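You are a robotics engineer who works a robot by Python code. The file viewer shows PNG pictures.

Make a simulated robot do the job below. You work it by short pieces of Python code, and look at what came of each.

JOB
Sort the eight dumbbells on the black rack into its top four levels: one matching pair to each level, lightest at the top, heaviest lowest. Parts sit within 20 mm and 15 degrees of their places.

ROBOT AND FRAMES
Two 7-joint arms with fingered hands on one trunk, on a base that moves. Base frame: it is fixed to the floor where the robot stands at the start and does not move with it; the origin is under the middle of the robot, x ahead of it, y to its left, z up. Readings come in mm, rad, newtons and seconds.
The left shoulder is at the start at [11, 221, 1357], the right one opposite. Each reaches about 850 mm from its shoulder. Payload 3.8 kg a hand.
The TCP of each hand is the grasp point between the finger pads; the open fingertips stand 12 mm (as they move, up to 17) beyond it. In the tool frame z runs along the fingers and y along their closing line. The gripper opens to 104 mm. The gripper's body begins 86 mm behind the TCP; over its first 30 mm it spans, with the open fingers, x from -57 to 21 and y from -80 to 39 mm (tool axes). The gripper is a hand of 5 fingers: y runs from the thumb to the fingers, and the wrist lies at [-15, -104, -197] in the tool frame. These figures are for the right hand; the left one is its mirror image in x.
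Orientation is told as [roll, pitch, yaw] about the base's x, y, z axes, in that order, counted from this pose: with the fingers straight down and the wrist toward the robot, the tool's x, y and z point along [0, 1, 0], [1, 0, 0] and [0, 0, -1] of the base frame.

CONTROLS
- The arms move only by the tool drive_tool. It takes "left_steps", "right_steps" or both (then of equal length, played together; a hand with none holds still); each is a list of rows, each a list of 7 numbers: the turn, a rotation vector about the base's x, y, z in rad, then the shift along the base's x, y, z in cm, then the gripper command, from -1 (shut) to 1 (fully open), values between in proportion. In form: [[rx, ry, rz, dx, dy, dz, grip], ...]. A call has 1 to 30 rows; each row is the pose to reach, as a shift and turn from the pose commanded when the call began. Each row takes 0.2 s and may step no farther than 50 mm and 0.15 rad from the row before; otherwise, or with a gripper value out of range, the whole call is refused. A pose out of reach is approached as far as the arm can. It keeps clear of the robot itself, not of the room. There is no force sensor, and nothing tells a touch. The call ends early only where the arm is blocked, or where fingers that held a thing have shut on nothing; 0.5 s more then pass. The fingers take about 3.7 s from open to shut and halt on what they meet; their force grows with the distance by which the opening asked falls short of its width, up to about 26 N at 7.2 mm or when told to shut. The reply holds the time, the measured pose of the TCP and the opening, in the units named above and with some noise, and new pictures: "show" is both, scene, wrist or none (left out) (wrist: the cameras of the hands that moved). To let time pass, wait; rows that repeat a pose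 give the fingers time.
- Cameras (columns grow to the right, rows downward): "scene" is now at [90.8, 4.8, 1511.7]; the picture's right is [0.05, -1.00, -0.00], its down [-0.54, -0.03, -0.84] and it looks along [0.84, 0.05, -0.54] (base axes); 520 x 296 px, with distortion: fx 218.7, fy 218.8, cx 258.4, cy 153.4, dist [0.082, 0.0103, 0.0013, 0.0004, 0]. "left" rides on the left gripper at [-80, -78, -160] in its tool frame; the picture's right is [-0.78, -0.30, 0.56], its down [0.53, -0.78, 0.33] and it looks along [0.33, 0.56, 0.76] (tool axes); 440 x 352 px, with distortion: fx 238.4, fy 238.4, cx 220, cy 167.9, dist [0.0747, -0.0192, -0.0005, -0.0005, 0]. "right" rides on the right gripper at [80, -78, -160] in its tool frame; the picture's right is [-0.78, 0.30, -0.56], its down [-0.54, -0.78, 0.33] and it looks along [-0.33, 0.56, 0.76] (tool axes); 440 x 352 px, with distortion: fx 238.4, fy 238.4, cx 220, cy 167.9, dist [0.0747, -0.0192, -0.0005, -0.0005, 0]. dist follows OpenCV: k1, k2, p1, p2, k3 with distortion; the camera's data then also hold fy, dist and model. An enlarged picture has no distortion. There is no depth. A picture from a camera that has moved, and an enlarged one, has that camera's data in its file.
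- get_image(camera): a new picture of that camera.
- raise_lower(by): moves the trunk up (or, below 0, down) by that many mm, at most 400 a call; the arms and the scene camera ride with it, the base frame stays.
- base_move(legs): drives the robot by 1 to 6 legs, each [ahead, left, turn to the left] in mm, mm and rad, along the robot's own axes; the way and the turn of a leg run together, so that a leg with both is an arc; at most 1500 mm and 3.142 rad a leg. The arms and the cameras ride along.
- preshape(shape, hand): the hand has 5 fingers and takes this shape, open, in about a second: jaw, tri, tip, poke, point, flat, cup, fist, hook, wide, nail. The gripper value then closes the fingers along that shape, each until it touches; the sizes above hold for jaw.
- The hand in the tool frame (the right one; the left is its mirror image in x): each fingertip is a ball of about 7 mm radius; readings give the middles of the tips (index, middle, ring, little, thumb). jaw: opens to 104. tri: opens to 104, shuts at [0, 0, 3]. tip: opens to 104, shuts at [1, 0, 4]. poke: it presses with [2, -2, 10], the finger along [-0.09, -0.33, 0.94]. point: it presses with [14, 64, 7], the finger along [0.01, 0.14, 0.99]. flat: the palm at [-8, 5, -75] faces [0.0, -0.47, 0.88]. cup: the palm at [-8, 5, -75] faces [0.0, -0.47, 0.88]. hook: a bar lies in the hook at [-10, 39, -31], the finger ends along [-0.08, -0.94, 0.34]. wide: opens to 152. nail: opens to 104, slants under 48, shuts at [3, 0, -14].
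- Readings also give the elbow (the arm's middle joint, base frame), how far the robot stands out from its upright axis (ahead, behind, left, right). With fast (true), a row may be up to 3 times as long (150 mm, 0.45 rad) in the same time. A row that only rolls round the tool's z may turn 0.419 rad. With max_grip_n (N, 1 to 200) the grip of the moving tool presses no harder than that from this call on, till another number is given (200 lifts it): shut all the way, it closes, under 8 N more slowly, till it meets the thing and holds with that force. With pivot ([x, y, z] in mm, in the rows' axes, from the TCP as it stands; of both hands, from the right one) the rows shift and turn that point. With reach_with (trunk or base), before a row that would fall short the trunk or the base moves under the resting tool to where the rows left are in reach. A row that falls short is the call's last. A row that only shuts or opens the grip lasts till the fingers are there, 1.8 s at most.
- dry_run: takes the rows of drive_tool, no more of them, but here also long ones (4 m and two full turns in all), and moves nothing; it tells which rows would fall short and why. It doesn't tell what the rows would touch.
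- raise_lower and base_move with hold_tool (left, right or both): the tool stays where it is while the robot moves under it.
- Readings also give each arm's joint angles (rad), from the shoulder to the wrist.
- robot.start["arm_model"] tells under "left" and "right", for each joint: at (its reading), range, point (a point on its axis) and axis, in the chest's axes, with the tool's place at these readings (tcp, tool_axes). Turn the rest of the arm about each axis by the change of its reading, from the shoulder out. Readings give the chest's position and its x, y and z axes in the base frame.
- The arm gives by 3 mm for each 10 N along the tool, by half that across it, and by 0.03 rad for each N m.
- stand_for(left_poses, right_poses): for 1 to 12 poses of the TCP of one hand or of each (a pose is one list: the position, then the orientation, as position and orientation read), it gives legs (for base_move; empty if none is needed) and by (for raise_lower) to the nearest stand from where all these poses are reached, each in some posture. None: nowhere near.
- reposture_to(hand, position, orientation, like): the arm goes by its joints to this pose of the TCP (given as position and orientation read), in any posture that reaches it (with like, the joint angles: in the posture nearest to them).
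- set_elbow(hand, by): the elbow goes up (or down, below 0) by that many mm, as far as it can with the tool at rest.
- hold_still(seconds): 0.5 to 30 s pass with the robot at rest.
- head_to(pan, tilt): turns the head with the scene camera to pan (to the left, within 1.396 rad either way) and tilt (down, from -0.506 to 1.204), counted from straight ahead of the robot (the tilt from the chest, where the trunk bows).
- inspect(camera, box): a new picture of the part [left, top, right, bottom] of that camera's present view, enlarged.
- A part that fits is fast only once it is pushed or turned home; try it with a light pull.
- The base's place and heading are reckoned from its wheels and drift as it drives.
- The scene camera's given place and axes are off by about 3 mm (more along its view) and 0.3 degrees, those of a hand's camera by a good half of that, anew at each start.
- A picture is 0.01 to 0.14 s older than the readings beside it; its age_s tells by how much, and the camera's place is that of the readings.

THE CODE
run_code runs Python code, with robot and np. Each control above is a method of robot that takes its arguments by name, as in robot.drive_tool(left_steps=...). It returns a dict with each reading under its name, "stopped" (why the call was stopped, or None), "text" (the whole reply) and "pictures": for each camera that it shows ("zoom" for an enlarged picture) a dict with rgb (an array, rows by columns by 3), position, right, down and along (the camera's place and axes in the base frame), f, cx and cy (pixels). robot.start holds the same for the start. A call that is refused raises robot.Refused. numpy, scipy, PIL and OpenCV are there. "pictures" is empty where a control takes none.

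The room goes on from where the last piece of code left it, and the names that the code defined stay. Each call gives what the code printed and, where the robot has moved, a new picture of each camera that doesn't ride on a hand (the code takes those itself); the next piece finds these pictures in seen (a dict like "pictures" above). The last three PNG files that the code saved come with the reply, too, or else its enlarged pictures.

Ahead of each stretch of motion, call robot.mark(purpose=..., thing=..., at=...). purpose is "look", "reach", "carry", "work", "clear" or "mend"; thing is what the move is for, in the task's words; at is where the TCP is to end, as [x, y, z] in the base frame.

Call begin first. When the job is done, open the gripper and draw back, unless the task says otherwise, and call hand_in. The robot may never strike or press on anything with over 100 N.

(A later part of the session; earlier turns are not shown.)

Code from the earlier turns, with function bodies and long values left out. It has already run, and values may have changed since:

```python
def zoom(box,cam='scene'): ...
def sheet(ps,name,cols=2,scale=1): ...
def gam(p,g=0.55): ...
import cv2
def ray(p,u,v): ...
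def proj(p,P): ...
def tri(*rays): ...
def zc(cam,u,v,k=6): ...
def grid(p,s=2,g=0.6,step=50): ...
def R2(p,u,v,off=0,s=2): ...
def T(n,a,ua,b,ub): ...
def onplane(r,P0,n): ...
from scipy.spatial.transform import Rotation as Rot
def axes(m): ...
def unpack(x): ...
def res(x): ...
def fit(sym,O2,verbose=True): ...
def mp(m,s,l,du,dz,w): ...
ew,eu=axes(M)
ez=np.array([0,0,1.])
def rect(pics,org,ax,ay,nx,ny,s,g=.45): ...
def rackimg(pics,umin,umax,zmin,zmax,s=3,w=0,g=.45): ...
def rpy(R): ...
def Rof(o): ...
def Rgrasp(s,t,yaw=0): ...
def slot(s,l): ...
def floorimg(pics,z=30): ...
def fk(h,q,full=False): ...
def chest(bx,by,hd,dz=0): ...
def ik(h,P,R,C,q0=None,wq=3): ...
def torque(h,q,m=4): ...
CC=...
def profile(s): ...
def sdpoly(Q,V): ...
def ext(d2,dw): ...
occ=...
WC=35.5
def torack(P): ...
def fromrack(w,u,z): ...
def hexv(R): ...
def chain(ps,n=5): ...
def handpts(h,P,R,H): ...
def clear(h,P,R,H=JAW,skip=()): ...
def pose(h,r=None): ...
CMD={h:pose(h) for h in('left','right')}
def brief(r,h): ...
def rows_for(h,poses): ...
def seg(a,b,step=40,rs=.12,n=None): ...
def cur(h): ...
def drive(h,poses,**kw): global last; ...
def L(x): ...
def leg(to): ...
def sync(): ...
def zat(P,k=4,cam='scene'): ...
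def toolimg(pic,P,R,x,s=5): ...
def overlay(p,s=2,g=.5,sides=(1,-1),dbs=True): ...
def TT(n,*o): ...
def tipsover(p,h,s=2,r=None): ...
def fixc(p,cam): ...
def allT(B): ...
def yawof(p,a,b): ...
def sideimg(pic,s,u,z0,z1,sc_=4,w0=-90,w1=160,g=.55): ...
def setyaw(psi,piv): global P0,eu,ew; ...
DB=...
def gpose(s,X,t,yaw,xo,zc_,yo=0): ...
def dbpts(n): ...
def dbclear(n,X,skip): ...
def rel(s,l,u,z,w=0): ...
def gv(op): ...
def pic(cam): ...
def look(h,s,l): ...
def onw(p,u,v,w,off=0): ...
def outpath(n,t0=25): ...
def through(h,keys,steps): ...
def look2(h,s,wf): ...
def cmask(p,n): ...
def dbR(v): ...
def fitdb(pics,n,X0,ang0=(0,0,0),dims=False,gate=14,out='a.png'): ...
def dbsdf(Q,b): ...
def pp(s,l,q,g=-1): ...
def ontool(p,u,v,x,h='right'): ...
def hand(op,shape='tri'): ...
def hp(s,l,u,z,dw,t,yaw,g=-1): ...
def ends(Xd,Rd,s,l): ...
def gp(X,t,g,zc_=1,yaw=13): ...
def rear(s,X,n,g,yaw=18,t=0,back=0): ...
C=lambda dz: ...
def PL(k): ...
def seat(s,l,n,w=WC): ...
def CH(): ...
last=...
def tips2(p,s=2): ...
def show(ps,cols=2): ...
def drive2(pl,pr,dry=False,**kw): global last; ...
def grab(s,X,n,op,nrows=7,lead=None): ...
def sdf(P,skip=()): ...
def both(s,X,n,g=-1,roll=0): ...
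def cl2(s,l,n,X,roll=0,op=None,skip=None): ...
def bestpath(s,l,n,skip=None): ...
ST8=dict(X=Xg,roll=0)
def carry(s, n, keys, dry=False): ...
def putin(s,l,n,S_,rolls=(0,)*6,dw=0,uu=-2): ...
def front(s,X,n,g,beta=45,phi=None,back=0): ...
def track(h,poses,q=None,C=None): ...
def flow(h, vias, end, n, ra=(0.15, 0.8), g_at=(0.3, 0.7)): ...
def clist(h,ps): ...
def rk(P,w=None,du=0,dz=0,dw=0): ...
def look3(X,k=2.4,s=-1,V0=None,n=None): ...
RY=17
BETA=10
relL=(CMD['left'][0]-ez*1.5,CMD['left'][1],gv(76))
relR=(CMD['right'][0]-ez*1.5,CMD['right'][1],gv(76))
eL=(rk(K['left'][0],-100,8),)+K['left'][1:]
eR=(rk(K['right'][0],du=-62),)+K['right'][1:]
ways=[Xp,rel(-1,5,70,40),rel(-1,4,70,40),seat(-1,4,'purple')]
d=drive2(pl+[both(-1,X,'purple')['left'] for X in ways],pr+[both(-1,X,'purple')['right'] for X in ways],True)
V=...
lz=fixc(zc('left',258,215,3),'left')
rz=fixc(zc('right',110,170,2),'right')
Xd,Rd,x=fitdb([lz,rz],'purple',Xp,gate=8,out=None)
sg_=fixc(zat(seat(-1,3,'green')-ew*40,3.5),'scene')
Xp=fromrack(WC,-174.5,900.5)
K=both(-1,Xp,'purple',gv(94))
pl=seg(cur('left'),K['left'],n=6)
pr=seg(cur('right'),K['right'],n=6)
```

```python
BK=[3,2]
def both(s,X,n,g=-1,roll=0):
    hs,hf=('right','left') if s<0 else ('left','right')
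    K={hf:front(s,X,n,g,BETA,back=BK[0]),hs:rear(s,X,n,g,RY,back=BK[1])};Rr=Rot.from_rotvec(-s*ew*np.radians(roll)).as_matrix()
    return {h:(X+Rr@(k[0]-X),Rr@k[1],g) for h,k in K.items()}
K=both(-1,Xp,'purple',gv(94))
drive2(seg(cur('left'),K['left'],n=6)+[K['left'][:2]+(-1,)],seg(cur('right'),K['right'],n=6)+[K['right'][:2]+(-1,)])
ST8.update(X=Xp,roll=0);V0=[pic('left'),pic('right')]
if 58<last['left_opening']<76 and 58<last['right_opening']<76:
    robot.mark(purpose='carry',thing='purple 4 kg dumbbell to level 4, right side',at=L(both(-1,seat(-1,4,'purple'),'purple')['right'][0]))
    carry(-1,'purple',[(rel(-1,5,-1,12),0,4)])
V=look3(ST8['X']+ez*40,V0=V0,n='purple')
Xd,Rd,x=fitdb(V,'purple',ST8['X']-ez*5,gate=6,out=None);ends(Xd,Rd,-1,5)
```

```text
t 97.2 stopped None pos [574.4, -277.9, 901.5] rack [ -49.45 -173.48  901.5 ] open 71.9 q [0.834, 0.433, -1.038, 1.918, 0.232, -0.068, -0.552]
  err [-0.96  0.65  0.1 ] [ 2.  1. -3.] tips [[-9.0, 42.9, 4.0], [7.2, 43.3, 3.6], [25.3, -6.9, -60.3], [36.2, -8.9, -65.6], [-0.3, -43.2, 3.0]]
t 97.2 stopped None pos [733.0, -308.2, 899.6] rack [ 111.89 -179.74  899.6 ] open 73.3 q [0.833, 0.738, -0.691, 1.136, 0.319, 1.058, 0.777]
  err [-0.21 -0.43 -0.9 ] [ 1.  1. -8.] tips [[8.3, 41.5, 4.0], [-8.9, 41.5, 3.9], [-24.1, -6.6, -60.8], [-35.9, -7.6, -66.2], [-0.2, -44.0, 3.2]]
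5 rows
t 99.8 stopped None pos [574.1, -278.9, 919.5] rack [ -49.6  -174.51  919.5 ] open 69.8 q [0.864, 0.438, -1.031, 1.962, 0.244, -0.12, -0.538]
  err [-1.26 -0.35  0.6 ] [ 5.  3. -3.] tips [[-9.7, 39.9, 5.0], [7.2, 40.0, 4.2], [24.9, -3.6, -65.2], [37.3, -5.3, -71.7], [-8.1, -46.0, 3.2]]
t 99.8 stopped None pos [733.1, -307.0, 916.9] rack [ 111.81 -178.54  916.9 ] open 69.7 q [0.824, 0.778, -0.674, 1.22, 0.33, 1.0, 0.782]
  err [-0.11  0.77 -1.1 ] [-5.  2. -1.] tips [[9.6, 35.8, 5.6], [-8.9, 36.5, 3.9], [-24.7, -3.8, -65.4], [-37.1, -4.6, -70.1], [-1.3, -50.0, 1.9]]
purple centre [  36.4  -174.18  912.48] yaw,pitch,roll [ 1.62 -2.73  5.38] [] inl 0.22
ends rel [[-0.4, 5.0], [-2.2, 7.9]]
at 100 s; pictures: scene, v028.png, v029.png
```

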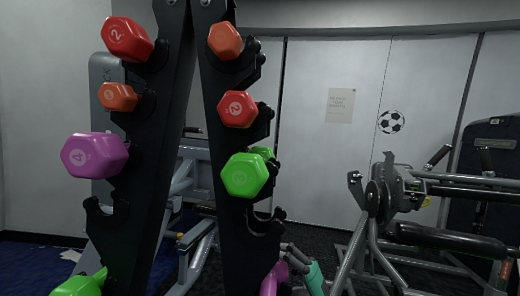

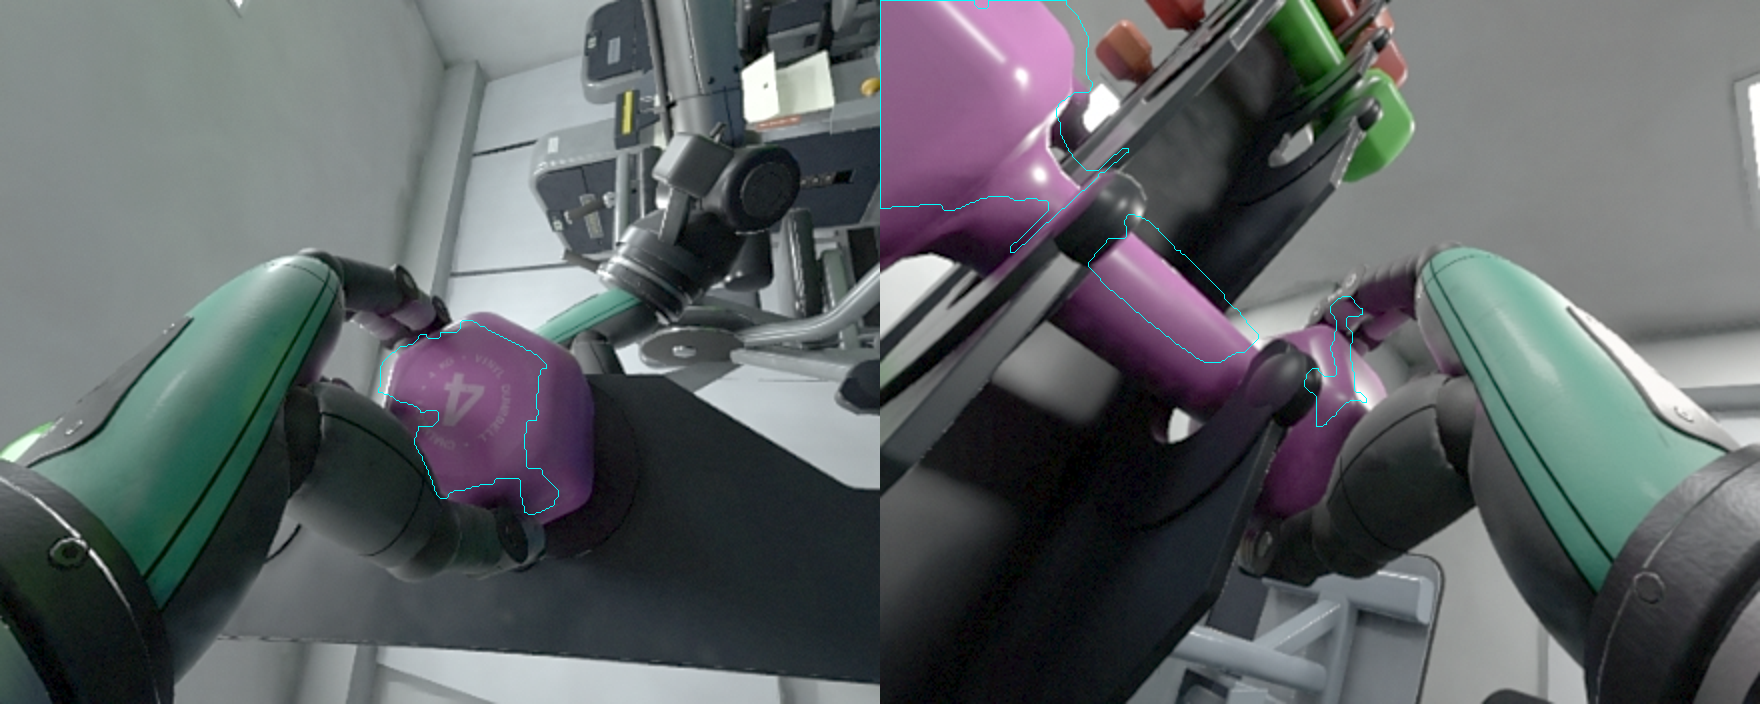

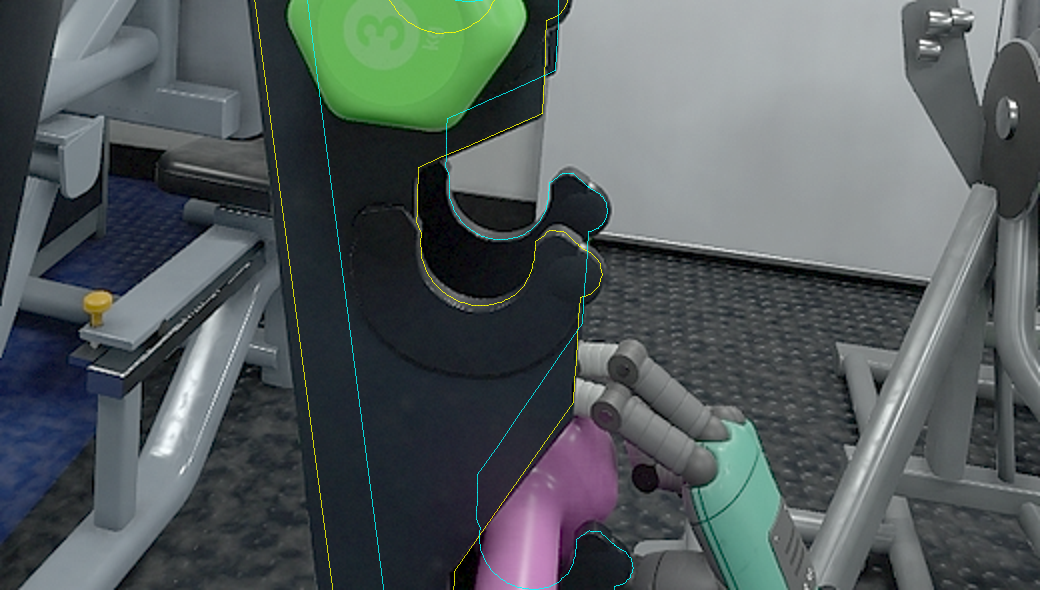

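```python
def lab(): return zc('left',235,205,3.2)
def flowdiff(a,b,n):
    ga,gb=[cv2.cvtColor(p['rgb'],cv2.COLOR_RGB2GRAY) for p in(a,b)];m=cv2.erode(cmask(a,n),np.ones((15,15)))
    pts=cv2.goodFeaturesToTrack(cv2.GaussianBlur(ga,(5,5),0),40,.1,6,mask=m);q,st,_=cv2.calcOpticalFlowPyrLK(ga,gb,pts,None);Mx,inl=cv2.estimateAffinePartial2D(pts[st==1],q[st==1],ransacReprojThreshold=1)
    c=pts[st==1].mean(0);print('shift px',Mx@np.r_[c,1]-c,'rot deg',np.degrees(np.arctan2(Mx[1,0],Mx[0,0])).round(2),'scale',np.hypot(Mx[0,0],Mx[1,0]).round(4),inl.sum(),'px/mm',round(a['f']/175,1))
la=lab()
S_=6.5
carry(-1,'purple',[(rel(-1,5,0,14+S_),0,5),(rel(-1,5,4,23+S_),0,6)])
lb=lab();flowdiff(la,lb,'purple');show([grid(la),grid(lb)])
```

```text
4 rows
t 101.7 stopped None pos [572.8, -284.1, 937.0] rack [ -50.11 -179.85  937.  ] open 69.8 q [0.888, 0.422, -1.025, 1.988, 0.251, -0.173, -0.527]
  err [-1.81 -0.61  0.6 ] [ 5.  6. -5.] tips [[-9.7, 39.9, 5.0], [7.2, 40.0, 4.2], [24.9, -3.6, -65.2], [37.3, -5.3, -71.7], [-8.1, -46.0, 3.2]]
t 101.7 stopped None pos [732.0, -311.0, 934.6] rack [ 111.32 -182.66  934.6 ] open 69.7 q [0.822, 0.813, -0.656, 1.272, 0.342, 0.967, 0.798]
  err [-0.46  1.71 -0.9 ] [-4.  3. -0.] tips [[9.6, 35.8, 5.6], [-8.9, 36.5, 3.9], [-24.7, -3.8, -65.4], [-37.1, -4.6, -70.1], [-2.1, -50.1, 1.3]]
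shift px [0.44 0.03] rot deg 0.05 scale 0.9994 40 px/mm 4.4
at 102 s; pictures: scene, v030.png
```

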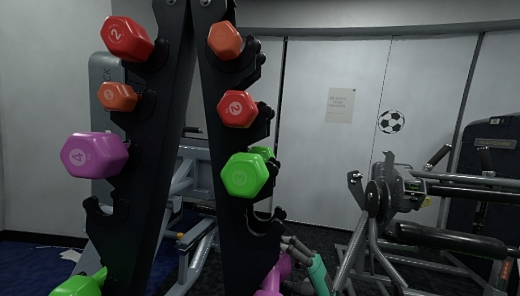

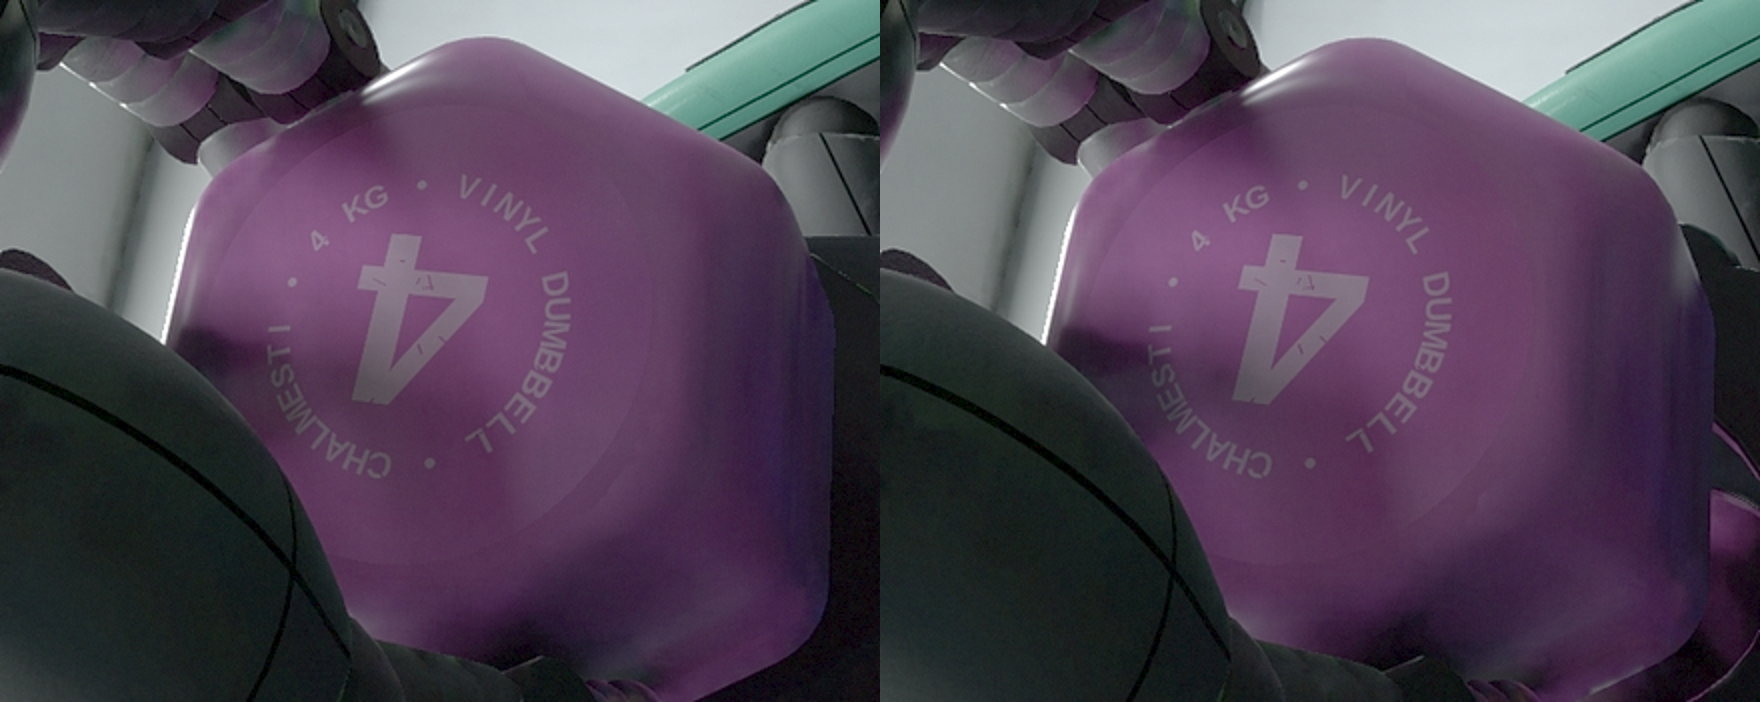

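```python
keys=[(rel(-1,5,14,33+S_),0,7),(rel(-1,5,30,44+S_),0,10),(rel(-1,5,46,64+S_),0,13),(rel(-1,5,55,95+S_),0,16),(rel(-1,4,83,-8+S_),0,16),(rel(-1,4,78,18+S_),0,14),(rel(-1,4,64,33+S_),0,11),(rel(-1,4,48,36+S_),0,6)]
cs=[cl2(-1,5,'purple',X-ez*S_,r_) for X,r_,_ in keys];print(cs)
d=carry(-1,'purple',keys,True);print(d[:100])
if d.startswith('every') and min(min(c) for c in cs)>3:
    carry(-1,'purple',keys);del occ[-1,5]
    lc=lab();flowdiff(lb,lc,'purple')
    V=look3(ST8['X'],k=3.2)
    Xd,Rd,x=fitdb(V,'purple',ST8['X']-ez*6,gate=6,out=None);ends(Xd,Rd,-1,4)
    show([sideimg([V[1]],-1,197.5,1050,1170),rackimg([fixc(lc,'left')],-260,-120,1040,1160,s=6,w=-72.5,g=.6)])
```

```text
[(7.7, 18.7, 39.0, 19.3), (14.6, 18.7, 42.0, 25.4), (30.7, 22.5, 46.8, 36.1), (24.9, 21.7, 44.4, 46.7), (18.4, 18.7, 39.2, 54.6), (18.2, 18.7, 38.9, 51.0), (17.4, 18.7, 38.9, 41.1), (11.4, 18.5, 30.7, 31.8)]
21 rows
every row is in reach
left fingertips at the last pose, as now bent (base frame): [[567.0, -341.0, 1
21 rows
t 106.4 stopped None pos [573.1, -302.4, 1113.6] rack [ -47.08 -197.9  1113.6 ] open 69.8 q [1.229, 0.265, -0.881, 2.051, 0.529, -0.581, -0.534]
  err [ 1.18 -1.11  0.2 ] [ 5.  6. -7.] tips [[-9.7, 39.9, 5.0], [7.2, 40.0, 4.2], [24.9, -3.6, -65.2], [37.3, -5.3, -71.7], [-8.1, -46.0, 3.2]]
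t 106.4 stopped None pos [731.3, -330.0, 1111.4] rack [ 113.47 -201.55 1111.4 ] open 69.7 q [1.014, 1.028, -0.606, 1.539, 0.415, 0.658, 0.99]
  err [ 1.53  0.51 -1.1 ] [-5.  4. -2.] tips [[9.6, 35.8, 5.6], [-8.9, 36.5, 3.9], [-24.7, -3.8, -65.4], [-37.1, -4.6, -70.1], [-1.1, -50.1, 2.2]]
shift px [-0.12  0.26] rot deg -0.1 scale 1.0019 15 px/mm 4.4
purple centre [  37.74 -198.51 1103.73] yaw,pitch,roll [ 0.41 -0.52  4.63] [] inl 0.2
ends rel [[49.3, 33.4], [48.8, 34.0]]
at 106 s; pictures: scene, v031.png, v032.png, v033.png
```

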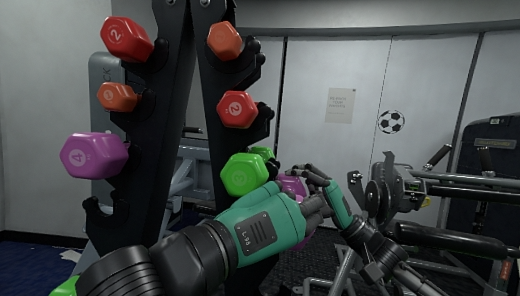

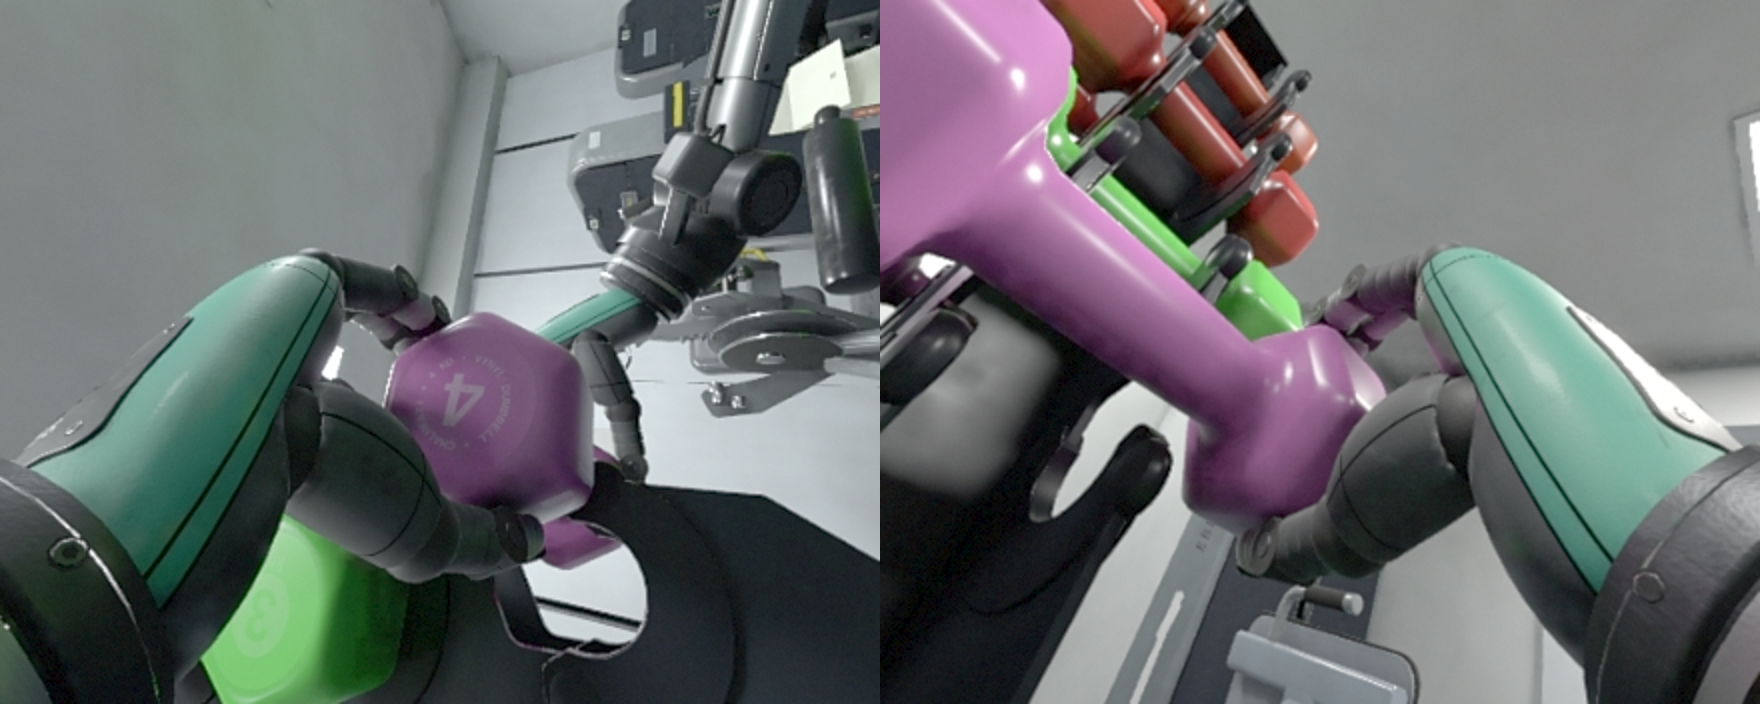

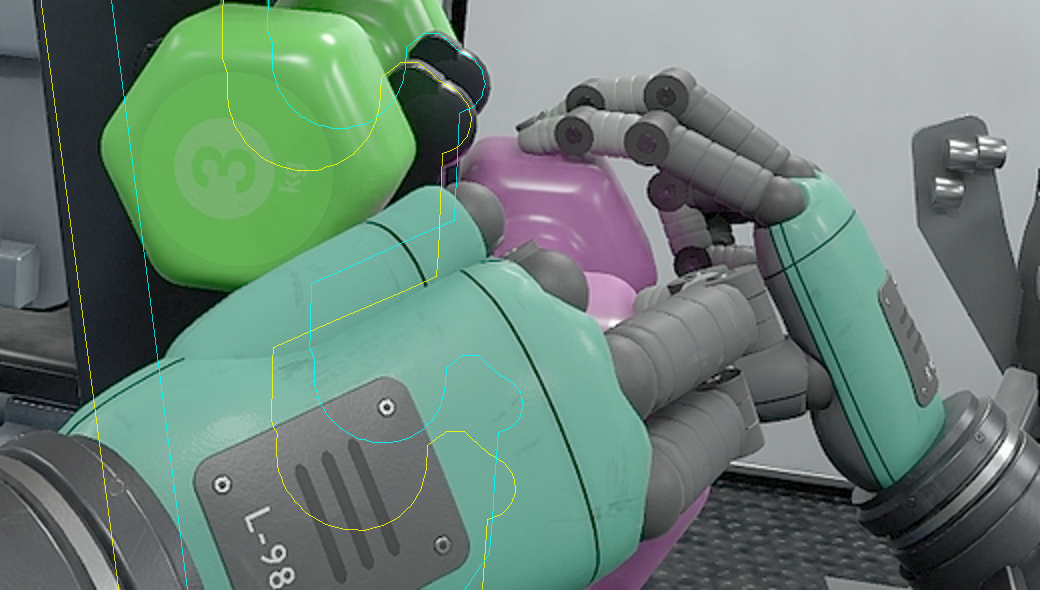

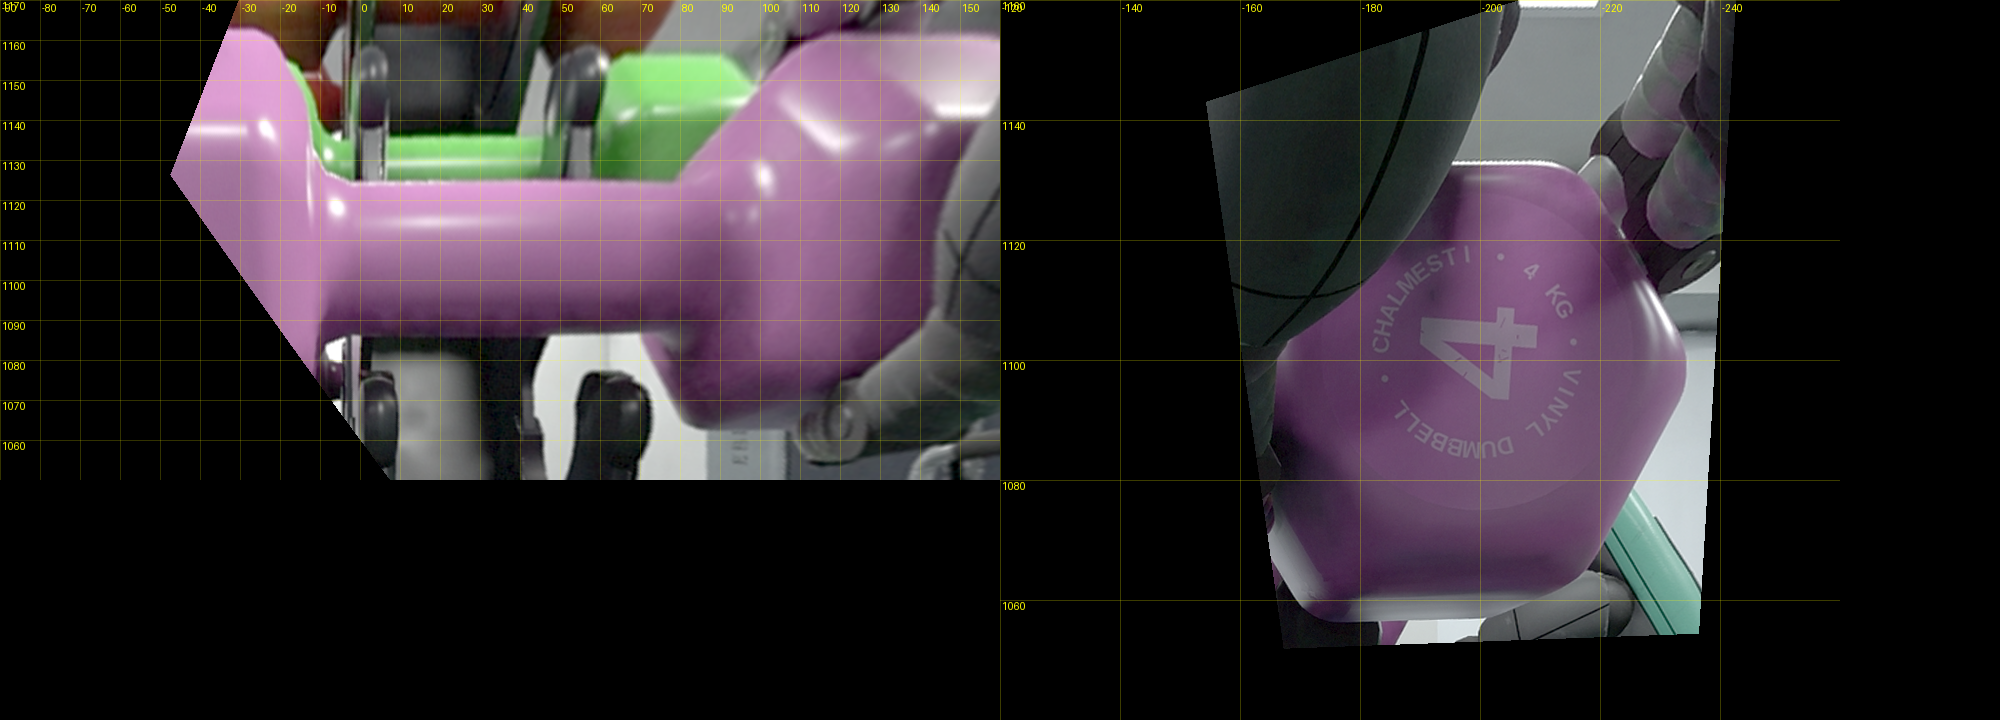

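```python
def hexpts(a,rr,roll):
    V_=np.array([((a-rr)/.866*np.cos(t),(a-rr)/.866*np.sin(t)) for t in np.arange(7)*np.pi/3-np.radians(roll)]);return V_
def headgap(c1,a1,roll,c2,a2,rr=7):
    return float(sdpoly(chain(hexpts(a1,rr,roll),15)+c1,hexpts(a2,rr,0)[:6]+c2).min()-2*rr)
def tight(s,l,n,c2,a2,rolls=(0,10,20),rads=(25,27,29),skip=None):
  for ang in(85,105,120,135,150,170):
    for rad in rads:
        u,z=29+rad*np.cos(np.radians(ang)),5.5+rad*np.sin(np.radians(ang));o=[]
        for roll in rolls:
            v=cl2(s,l,n,rel(s,l,u,z),roll,skip=skip);o.append((roll,round(headgap(np.array(CC[s,l])+[u,z],DB[n]['a'],roll,c2,a2),1),v[2],v[3]))
        print(ang,rad,round(u,1),round(z,1),'handle',v[0],o)
tight(-1,4,'purple',np.array([125,1167.5]),33.3)
```

```text
85 25 31.2 30.4 handle 0.9 [(0, 11.0, 24.6, 19.7), (10, 12.7, 26.6, 25.1), (20, 12.8, 29.4, 21.6)]
85 27 31.4 32.4 handle 2.9 [(0, 10.1, 23.9, 18.8), (10, 11.6, 26.0, 23.9), (20, 11.4, 28.8, 21.7)]
85 29 31.5 34.4 handle 4.9 [(0, 9.3, 23.4, 18.0), (10, 10.5, 25.4, 23.5), (20, 10.0, 27.5, 21.4)]
105 25 22.5 29.6 handle 1.2 [(0, 4.0, 20.7, 12.5), (10, 6.6, 21.9, 19.3), (20, 7.8, 24.3, 18.0)]
105 27 22.0 31.6 handle 3.2 [(0, 2.5, 19.7, 11.1), (10, 5.0, 20.9, 17.9), (20, 6.0, 23.3, 17.8)]
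105 29 21.5 33.5 handle 3.7 [(0, 1.0, 18.7, 9.7), (10, 3.4, 20.1, 16.5), (20, 4.2, 22.4, 17.6)]
120 25 16.5 27.2 handle 1.4 [(0, 1.8, 19.2, 8.6), (10, 3.6, 20.2, 15.3), (20, 5.9, 21.8, 15.5)]
120 27 15.5 28.9 handle 3.4 [(0, -0.2, 18.1, 6.8), (10, 1.8, 19.1, 13.6), (20, 3.9, 20.7, 15.1)]
120 29 14.5 30.6 handle 2.6 [(0, -2.2, 17.0, 5.1), (10, -0.2, 18.0, 11.8), (20, 1.9, 19.6, 14.7)]
135 25 11.3 23.2 handle 2.0 [(0, 3.8, 18.6, 6.1), (10, 3.2, 20.3, 12.8), (20, 5.6, 21.3, 13.7)]
135 27 9.9 24.6 handle 4.0 [(0, 2.2, 17.4, 4.1), (10, 1.3, 19.2, 10.9), (20, 3.6, 20.1, 12.1)]
135 29 8.5 26.0 handle 3.5 [(0, 0.7, 16.3, 2.2), (10, -0.6, 18.1, 9.0), (20, 1.6, 19.0, 11.6)]
150 25 7.3 18.0 handle 1.3 [(0, 8.7, 19.3, 5.4), (10, 6.6, 21.7, 12.0), (20, 7.3, 22.9, 11.9)]
150 27 5.6 19.0 handle 3.3 [(0, 7.7, 18.0, 3.4), (10, 5.3, 20.5, 10.0), (20, 5.6, 21.9, 10.9)]
150 29 3.9 20.0 handle 5.3 [(0, 6.7, 16.8, 1.4), (10, 4.1, 19.3, 8.0), (20, 4.0, 20.8, 10.0)]
170 25 4.4 9.8 handle 0.8 [(0, 16.9, 20.6, 9.3), (10, 14.3, 22.5, 14.5), (20, 13.7, 25.2, 10.2)]
170 27 2.4 10.2 handle 2.8 [(0, 16.5, 20.3, 7.9), (10, 13.9, 21.8, 12.9), (20, 12.9, 24.5, 9.1)]
170 29 0.4 10.5 handle 4.8 [(0, 16.2, 20.2, 6.7), (10, 13.6, 21.1, 11.3), (20, 12.2, 23.8, 8.1)]
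at 106 s; pictures: none, as the robot has not moved
```

```python
S_=8.5
keys=[(rel(-1,4,u-1,z+S_,-1),r_,st) for u,z,r_,st in((31.4,32.5,8,6),(22,31.3,14,5),(15.8,28.4,16,5),(10.2,24.2,16,5),(5.6,19,14,5),(1,10.5,8,5),(0,2,3,5))]+[(rel(-1,4,-1.5,-7,-1),0,4.5)]
d=carry(-1,'purple',keys,True);print(d[:100])
if d.startswith('every'):
    carry(-1,'purple',keys)
    V=look3(ST8['X'],k=3.2)
    show([sideimg([V[1]],-1,148,1010,1130),rackimg([fixc(lab(),'left')],-220,-80,1000,1120,s=6,w=-71,g=.6)])
```

```text
19 rows
every row is in reach
left fingertips at the last pose, as now bent (base frame): [[574.0, -292.0, 1
19 rows
t 110.7 stopped None pos [575.6, -251.8, 1071.9] rack [ -52.17 -147.5  1071.9 ] open 70.3 q [1.129, 0.447, -0.874, 2.082, 0.63, -0.405, -0.621]
  err [-2.73  0.4   8.  ] [-8. -5.  1.] tips [[-8.7, 41.4, 3.9], [7.8, 40.7, 3.9], [24.9, -3.6, -65.2], [37.3, -5.3, -71.7], [-4.4, -45.2, 3.6]]
t 110.7 stopped None pos [736.0, -281.2, 1067.9] rack [ 110.82 -152.6  1067.9 ] open 70.4 q [0.991, 0.869, -0.637, 1.478, 0.387, 0.661, 0.874]
  err [-0.18  0.22  4.9 ] [ 8.  5. -3.] tips [[8.2, 38.3, 5.1], [-9.1, 39.0, 4.3], [-24.7, -3.8, -65.4], [-37.1, -4.6, -70.1], [-0.7, -48.8, 2.9]]
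at 111 s; pictures: scene, v034.png, v035.png, v036.png
```

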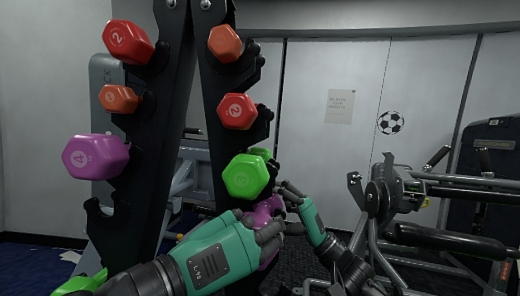

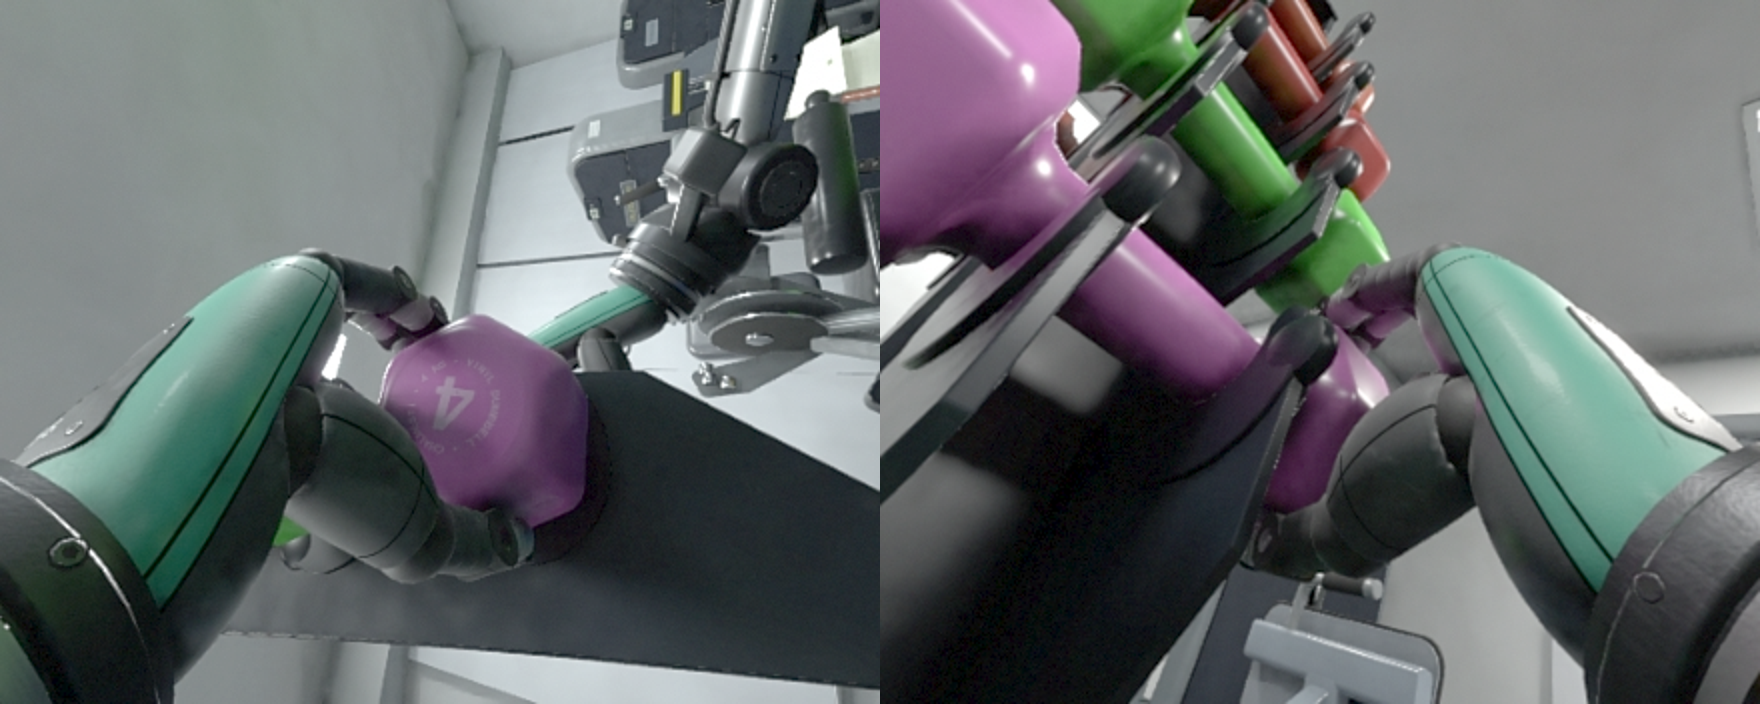

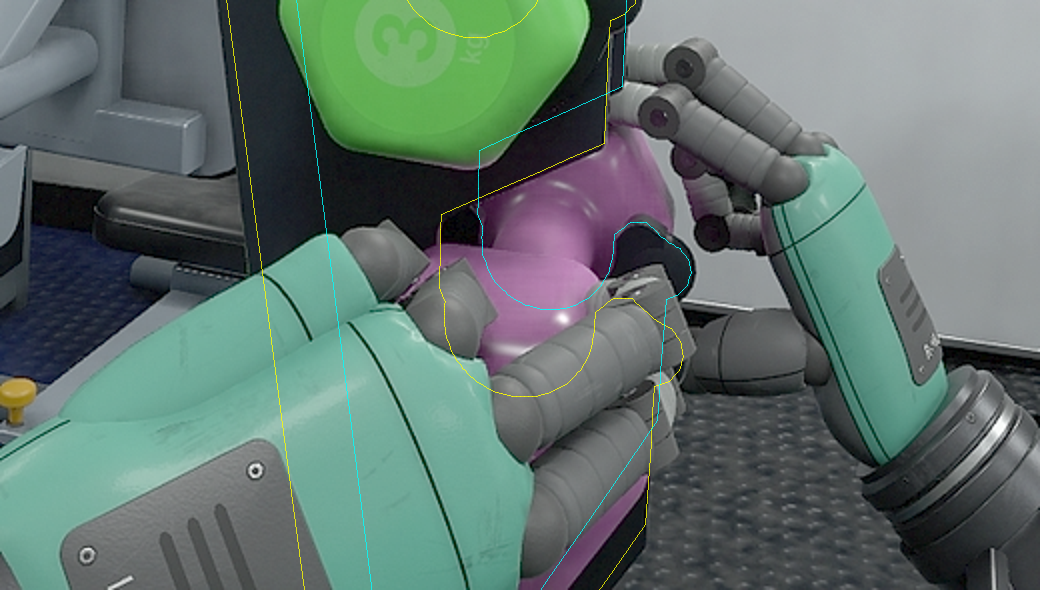

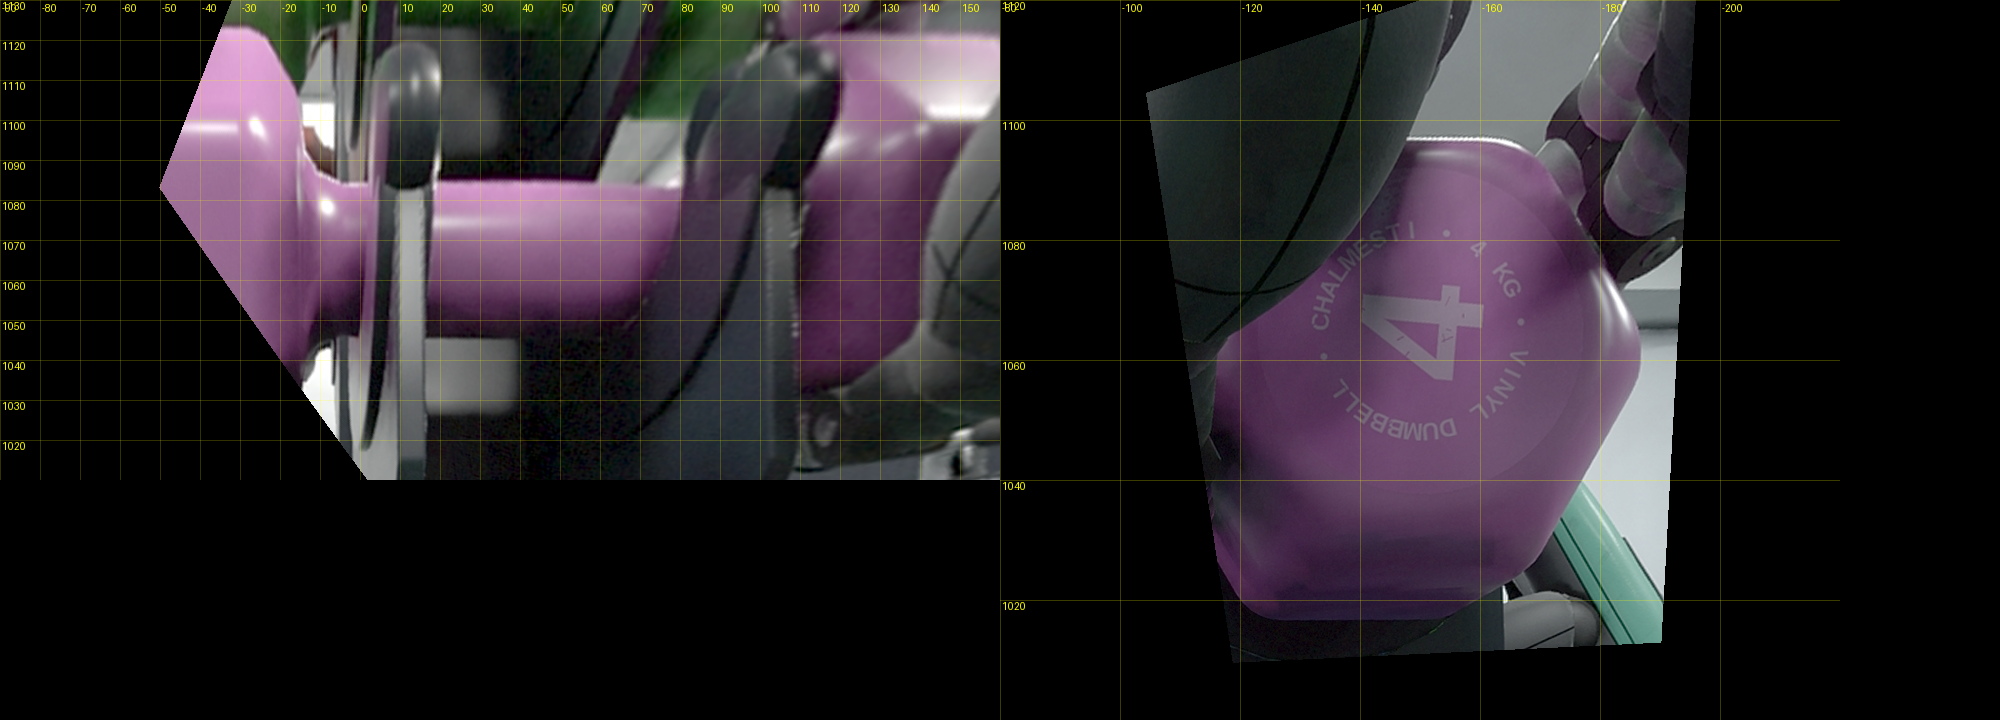

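```python
occ[-1,4]='purple'
PAR={'purple':dict(RY=17,BETA=10,PHI=60,BK=[3,2]),'green':dict(RY=17,BETA=10,PHI=60,BK=[1,1]),'red':dict(RY=13,BETA=5,PHI=60,BK=[0,1]),'orange':dict(RY=9,BETA=5,PHI=60,BK=[0,0])}
def use(n): globals().update(PAR[n])
for nl in([('purple',3),('purple',4),('green',5)],[('orange',1),('orange',3),('red',2)],[('orange',1),('orange',3),('green',5),('purple',4)]):
    lp=[];rp=[]
    for n,l in nl:
        use(n)
        for du,dzz in((0,0),(70,48)):
            K=both(1,seat(1,l,n)+eu*du+ez*dzz,n);lp.append(PL(K['left']));rp.append(PL(K['right']))
    r=robot.stand_for(left_poses=lp,right_poses=rp);print(nl,r['text'].replace('\n',' '))
c,Rc=CH();bx,by,hd=last['robot x, y, heading'];Rz=Rot.from_euler('z',hd).as_matrix();cl_=Rz.T@(c-[bx,by,0]);Rl_=Rz.T@Rc
def chest2(bx,by,hd): Rz=Rot.from_euler('z',hd).as_matrix();return np.array([bx,by,0])+Rz@cl_,Rz@Rl_
for st in[(60,230,-.6),(45,230,-.65),(60,200,-.6)]:
  print(st)
  for n,l in(('orange',1),('orange',3),('purple',4),('green',5)):
    use(n)
    for du,dzz in((0,0),(70,48)):
        K=both(1,seat(1,l,n)+eu*du+ez*dzz,n)
        q,e=ik('left',*K['left'][:2],chest2(*st),[1.2,.9,-.7,1.3,.4,.7,1.]);s1=f"{q} {e:.1f}"
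        q,e=ik('right',*K['right'][:2],chest2(*st),[1.1,.4,-.85,1.9,.6,-.4,-.6])
        print(n,l,du,s1,'|',q,round(e,1))
```

```text
[('purple', 3), ('purple', 4), ('green', 5)] legs: [[150.0, 375.0, 0.0], [0.0, 0.0, -1.047]] by: -100.0
[('orange', 1), ('orange', 3), ('red', 2)] legs: [[975.0, -150.0, 0.0], [0.0, 0.0, -1.047]] by: 200.0
[('orange', 1), ('orange', 3), ('green', 5), ('purple', 4)] legs: None by: None
(60, 230, -0.6)
orange 1 0 [ 1.99  0.57 -1.09  0.77  0.11  0.69  1.59] 0.2 | [ 1.83  0.13 -0.62  1.37  1.23 -0.69 -1.05] 0.2
orange 1 70 [ 2.11  0.64 -1.12  0.69  0.03  0.78  1.77] 0.2 | [ 2.01 -0.03 -0.65  1.2   1.12 -0.68 -0.92] 0.2
orange 3 0 [ 1.46  0.82 -0.88  1.16  0.26  0.78  1.27] 0.1 | [ 1.45  0.27 -0.88  1.76  0.76 -0.41 -0.67] 0.1
orange 3 70 [ 1.52  0.96 -0.87  1.18  0.23  0.81  1.43] 0.1 | [ 1.53  0.03 -0.84  1.67  0.6  -0.56 -0.59] 0.0
purple 4 0 [ 1.17  0.84 -0.77  1.21  0.35  0.81  0.99] 0.0 | [ 1.24  0.32 -0.95  1.87  0.65 -0.35 -0.66] 0.0
purple 4 70 [ 1.18  1.02 -0.74  1.28  0.37  0.83  1.12] 0.0 | [ 1.28  0.07 -0.91  1.82  0.49 -0.54 -0.59] 0.0
green 5 0 [ 1.01  0.7  -0.79  0.89  0.32  1.16  0.86] 0.1 | [ 0.97  0.29 -1.08  1.7   0.46 -0.04 -0.74] 0.0
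green 5 70 [ 0.95  0.91 -0.74  1.06  0.39  1.14  0.95] 0.0 | [ 0.93  0.06 -1.01  1.71  0.33 -0.24 -0.75] 0.0
(45, 230, -0.65)
orange 1 0 [ 2.    0.61 -1.09  0.72  0.08  0.73  1.61] 0.2 | [ 1.85  0.01 -0.6   1.23  1.27 -0.67 -1.17] 0.2
orange 1 70 [ 2.13  0.67 -1.12  0.62 -0.01  0.83  1.79] 0.3 | [ 2.04 -0.15 -0.62  1.05  1.18 -0.65 -1.06] 0.2
orange 3 0 [ 1.45  0.87 -0.86  1.12  0.25  0.81  1.29] 0.1 | [ 1.52  0.2  -0.95  1.64  0.82 -0.34 -0.71] 0.1
orange 3 70 [ 1.51  1.01 -0.85  1.13  0.22  0.85  1.45] 0.1 | [ 1.58 -0.04 -0.88  1.54  0.65 -0.49 -0.63] 0.0
purple 4 0 [ 1.16  0.9  -0.75  1.17  0.36  0.84  1.  ] 0.0 | [ 1.32  0.25 -1.02  1.75  0.7  -0.29 -0.68] 0.1
purple 4 70 [ 1.17  1.07 -0.72  1.23  0.38  0.87  1.14] 0.0 | [ 1.33 -0.   -0.95  1.7   0.54 -0.47 -0.62] 0.0
green 5 0 [ 1.    0.73 -0.77  0.84  0.34  1.2   0.88] 0.1 | [ 1.06  0.21 -1.15  1.58  0.48  0.01 -0.71] 0.1
green 5 70 [ 0.94  0.95 -0.72  1.    0.4   1.18  0.97] 0.1 | [ 1.01 -0.01 -1.06  1.59  0.38 -0.19 -0.76] 0.0
(60, 200, -0.6)
orange 1 0 [ 1.97  0.66 -1.08  0.87  0.11  0.68  1.62] 0.2 | [ 1.85  0.11 -0.67  1.4   1.14 -0.66 -0.93] 0.1
orange 1 70 [ 2.1   0.72 -1.11  0.77  0.02  0.78  1.8 ] 0.2 | [ 2.03 -0.07 -0.68  1.21  1.04 -0.67 -0.83] 0.2
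orange 3 0 [ 1.42  0.9  -0.85  1.22  0.27  0.79  1.29] 0.1 | [ 1.42  0.18 -0.86  1.77  0.64 -0.47 -0.63] 0.0
orange 3 70 [ 1.48  1.03 -0.84  1.21  0.24  0.84  1.46] 0.1 | [ 1.51 -0.05 -0.84  1.66  0.5  -0.6  -0.56] 0.0
purple 4 0 [ 1.12  0.92 -0.74  1.26  0.37  0.83  1.  ] 0.0 | [ 1.19  0.23 -0.93  1.88  0.55 -0.42 -0.64] 0.0
purple 4 70 [ 1.14  1.09 -0.71  1.3   0.4   0.87  1.14] 0.0 | [ 1.25 -0.02 -0.92  1.8   0.4  -0.58 -0.57] 0.0
green 5 0 [ 0.96  0.77 -0.78  0.94  0.35  1.18  0.88] 0.1 | [ 0.91  0.21 -1.05  1.7   0.41 -0.09 -0.78] 0.0
green 5 70 [ 0.91  0.97 -0.72  1.08  0.41  1.18  0.97] 0.0 | [ 0.88 -0.02 -1.01  1.69  0.25 -0.27 -0.76] 0.1
at 111 s; pictures: scene
```

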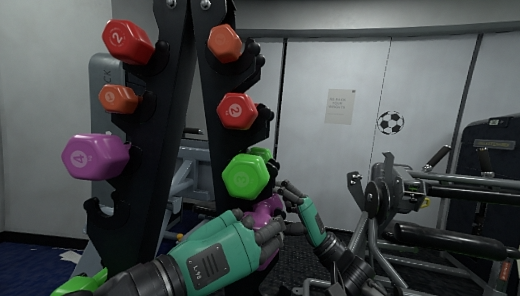

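```python
import time
def standw(r):
    if r.get('legs') is None: return None
    x,y,hd=last['robot x, y, heading']
    for a,l,t in r['legs']: x+=a*np.cos(hd)-l*np.sin(hd);y+=a*np.sin(hd)+l*np.cos(hd);hd+=t
    return (round(float(x)),round(float(y)),round(float(hd),2),r['by'])
OKS={(0,0,0),(75,225,-.262),(75,225,-1.571),(0,-225,.524),(0,-150,1.047),(0,-150,.262),(36,-288,.26),(36,-288,.52),(61,116,-.747)}
t0=time.time()
def probe(st):
    # poses that are at full stretch from the wished stand
    c,Rc=chest2(*st);ps={}
    for h in('left','right'):
        ps[h+'_poses']=[]
        for q in([1.6,.0,-.7,.5,.3,.5,1.],[1.6,.6,-.7,.5,.3,.5,1.]):
            p,R=fk(h,q);ps[h+'_poses'].append(PL((c+Rc@p,Rc@R)))
    s=standw(robot.stand_for(**ps));print(st,'->',s,round(time.time()-t0))
    if s: OKS.add(s[:3])
for st in[(39,188,-.485),(39,188,-.747),(110,210,-.485),(110,210,-.747),(132,138,-.485),(132,138,-.747),(61,116,-.485),(83,45,-.485)]: probe(st)
```

```text
(39, 188, -0.485) -> None 0
(39, 188, -0.747) -> (61, 116, -0.75, -100.0) 1
(110, 210, -0.485) -> (1004, -142, -0.75, 0.0) 1
(110, 210, -0.747) -> None 2
(132, 138, -0.485) -> (1026, -213, -0.75, 0.0) 3
(132, 138, -0.747) -> None 3
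(61, 116, -0.485) -> (1004, -142, -0.75, 0.0) 4
(83, 45, -0.485) -> (999, -379, -0.75, 0.0) 4
at 111 s; pictures: scene
```

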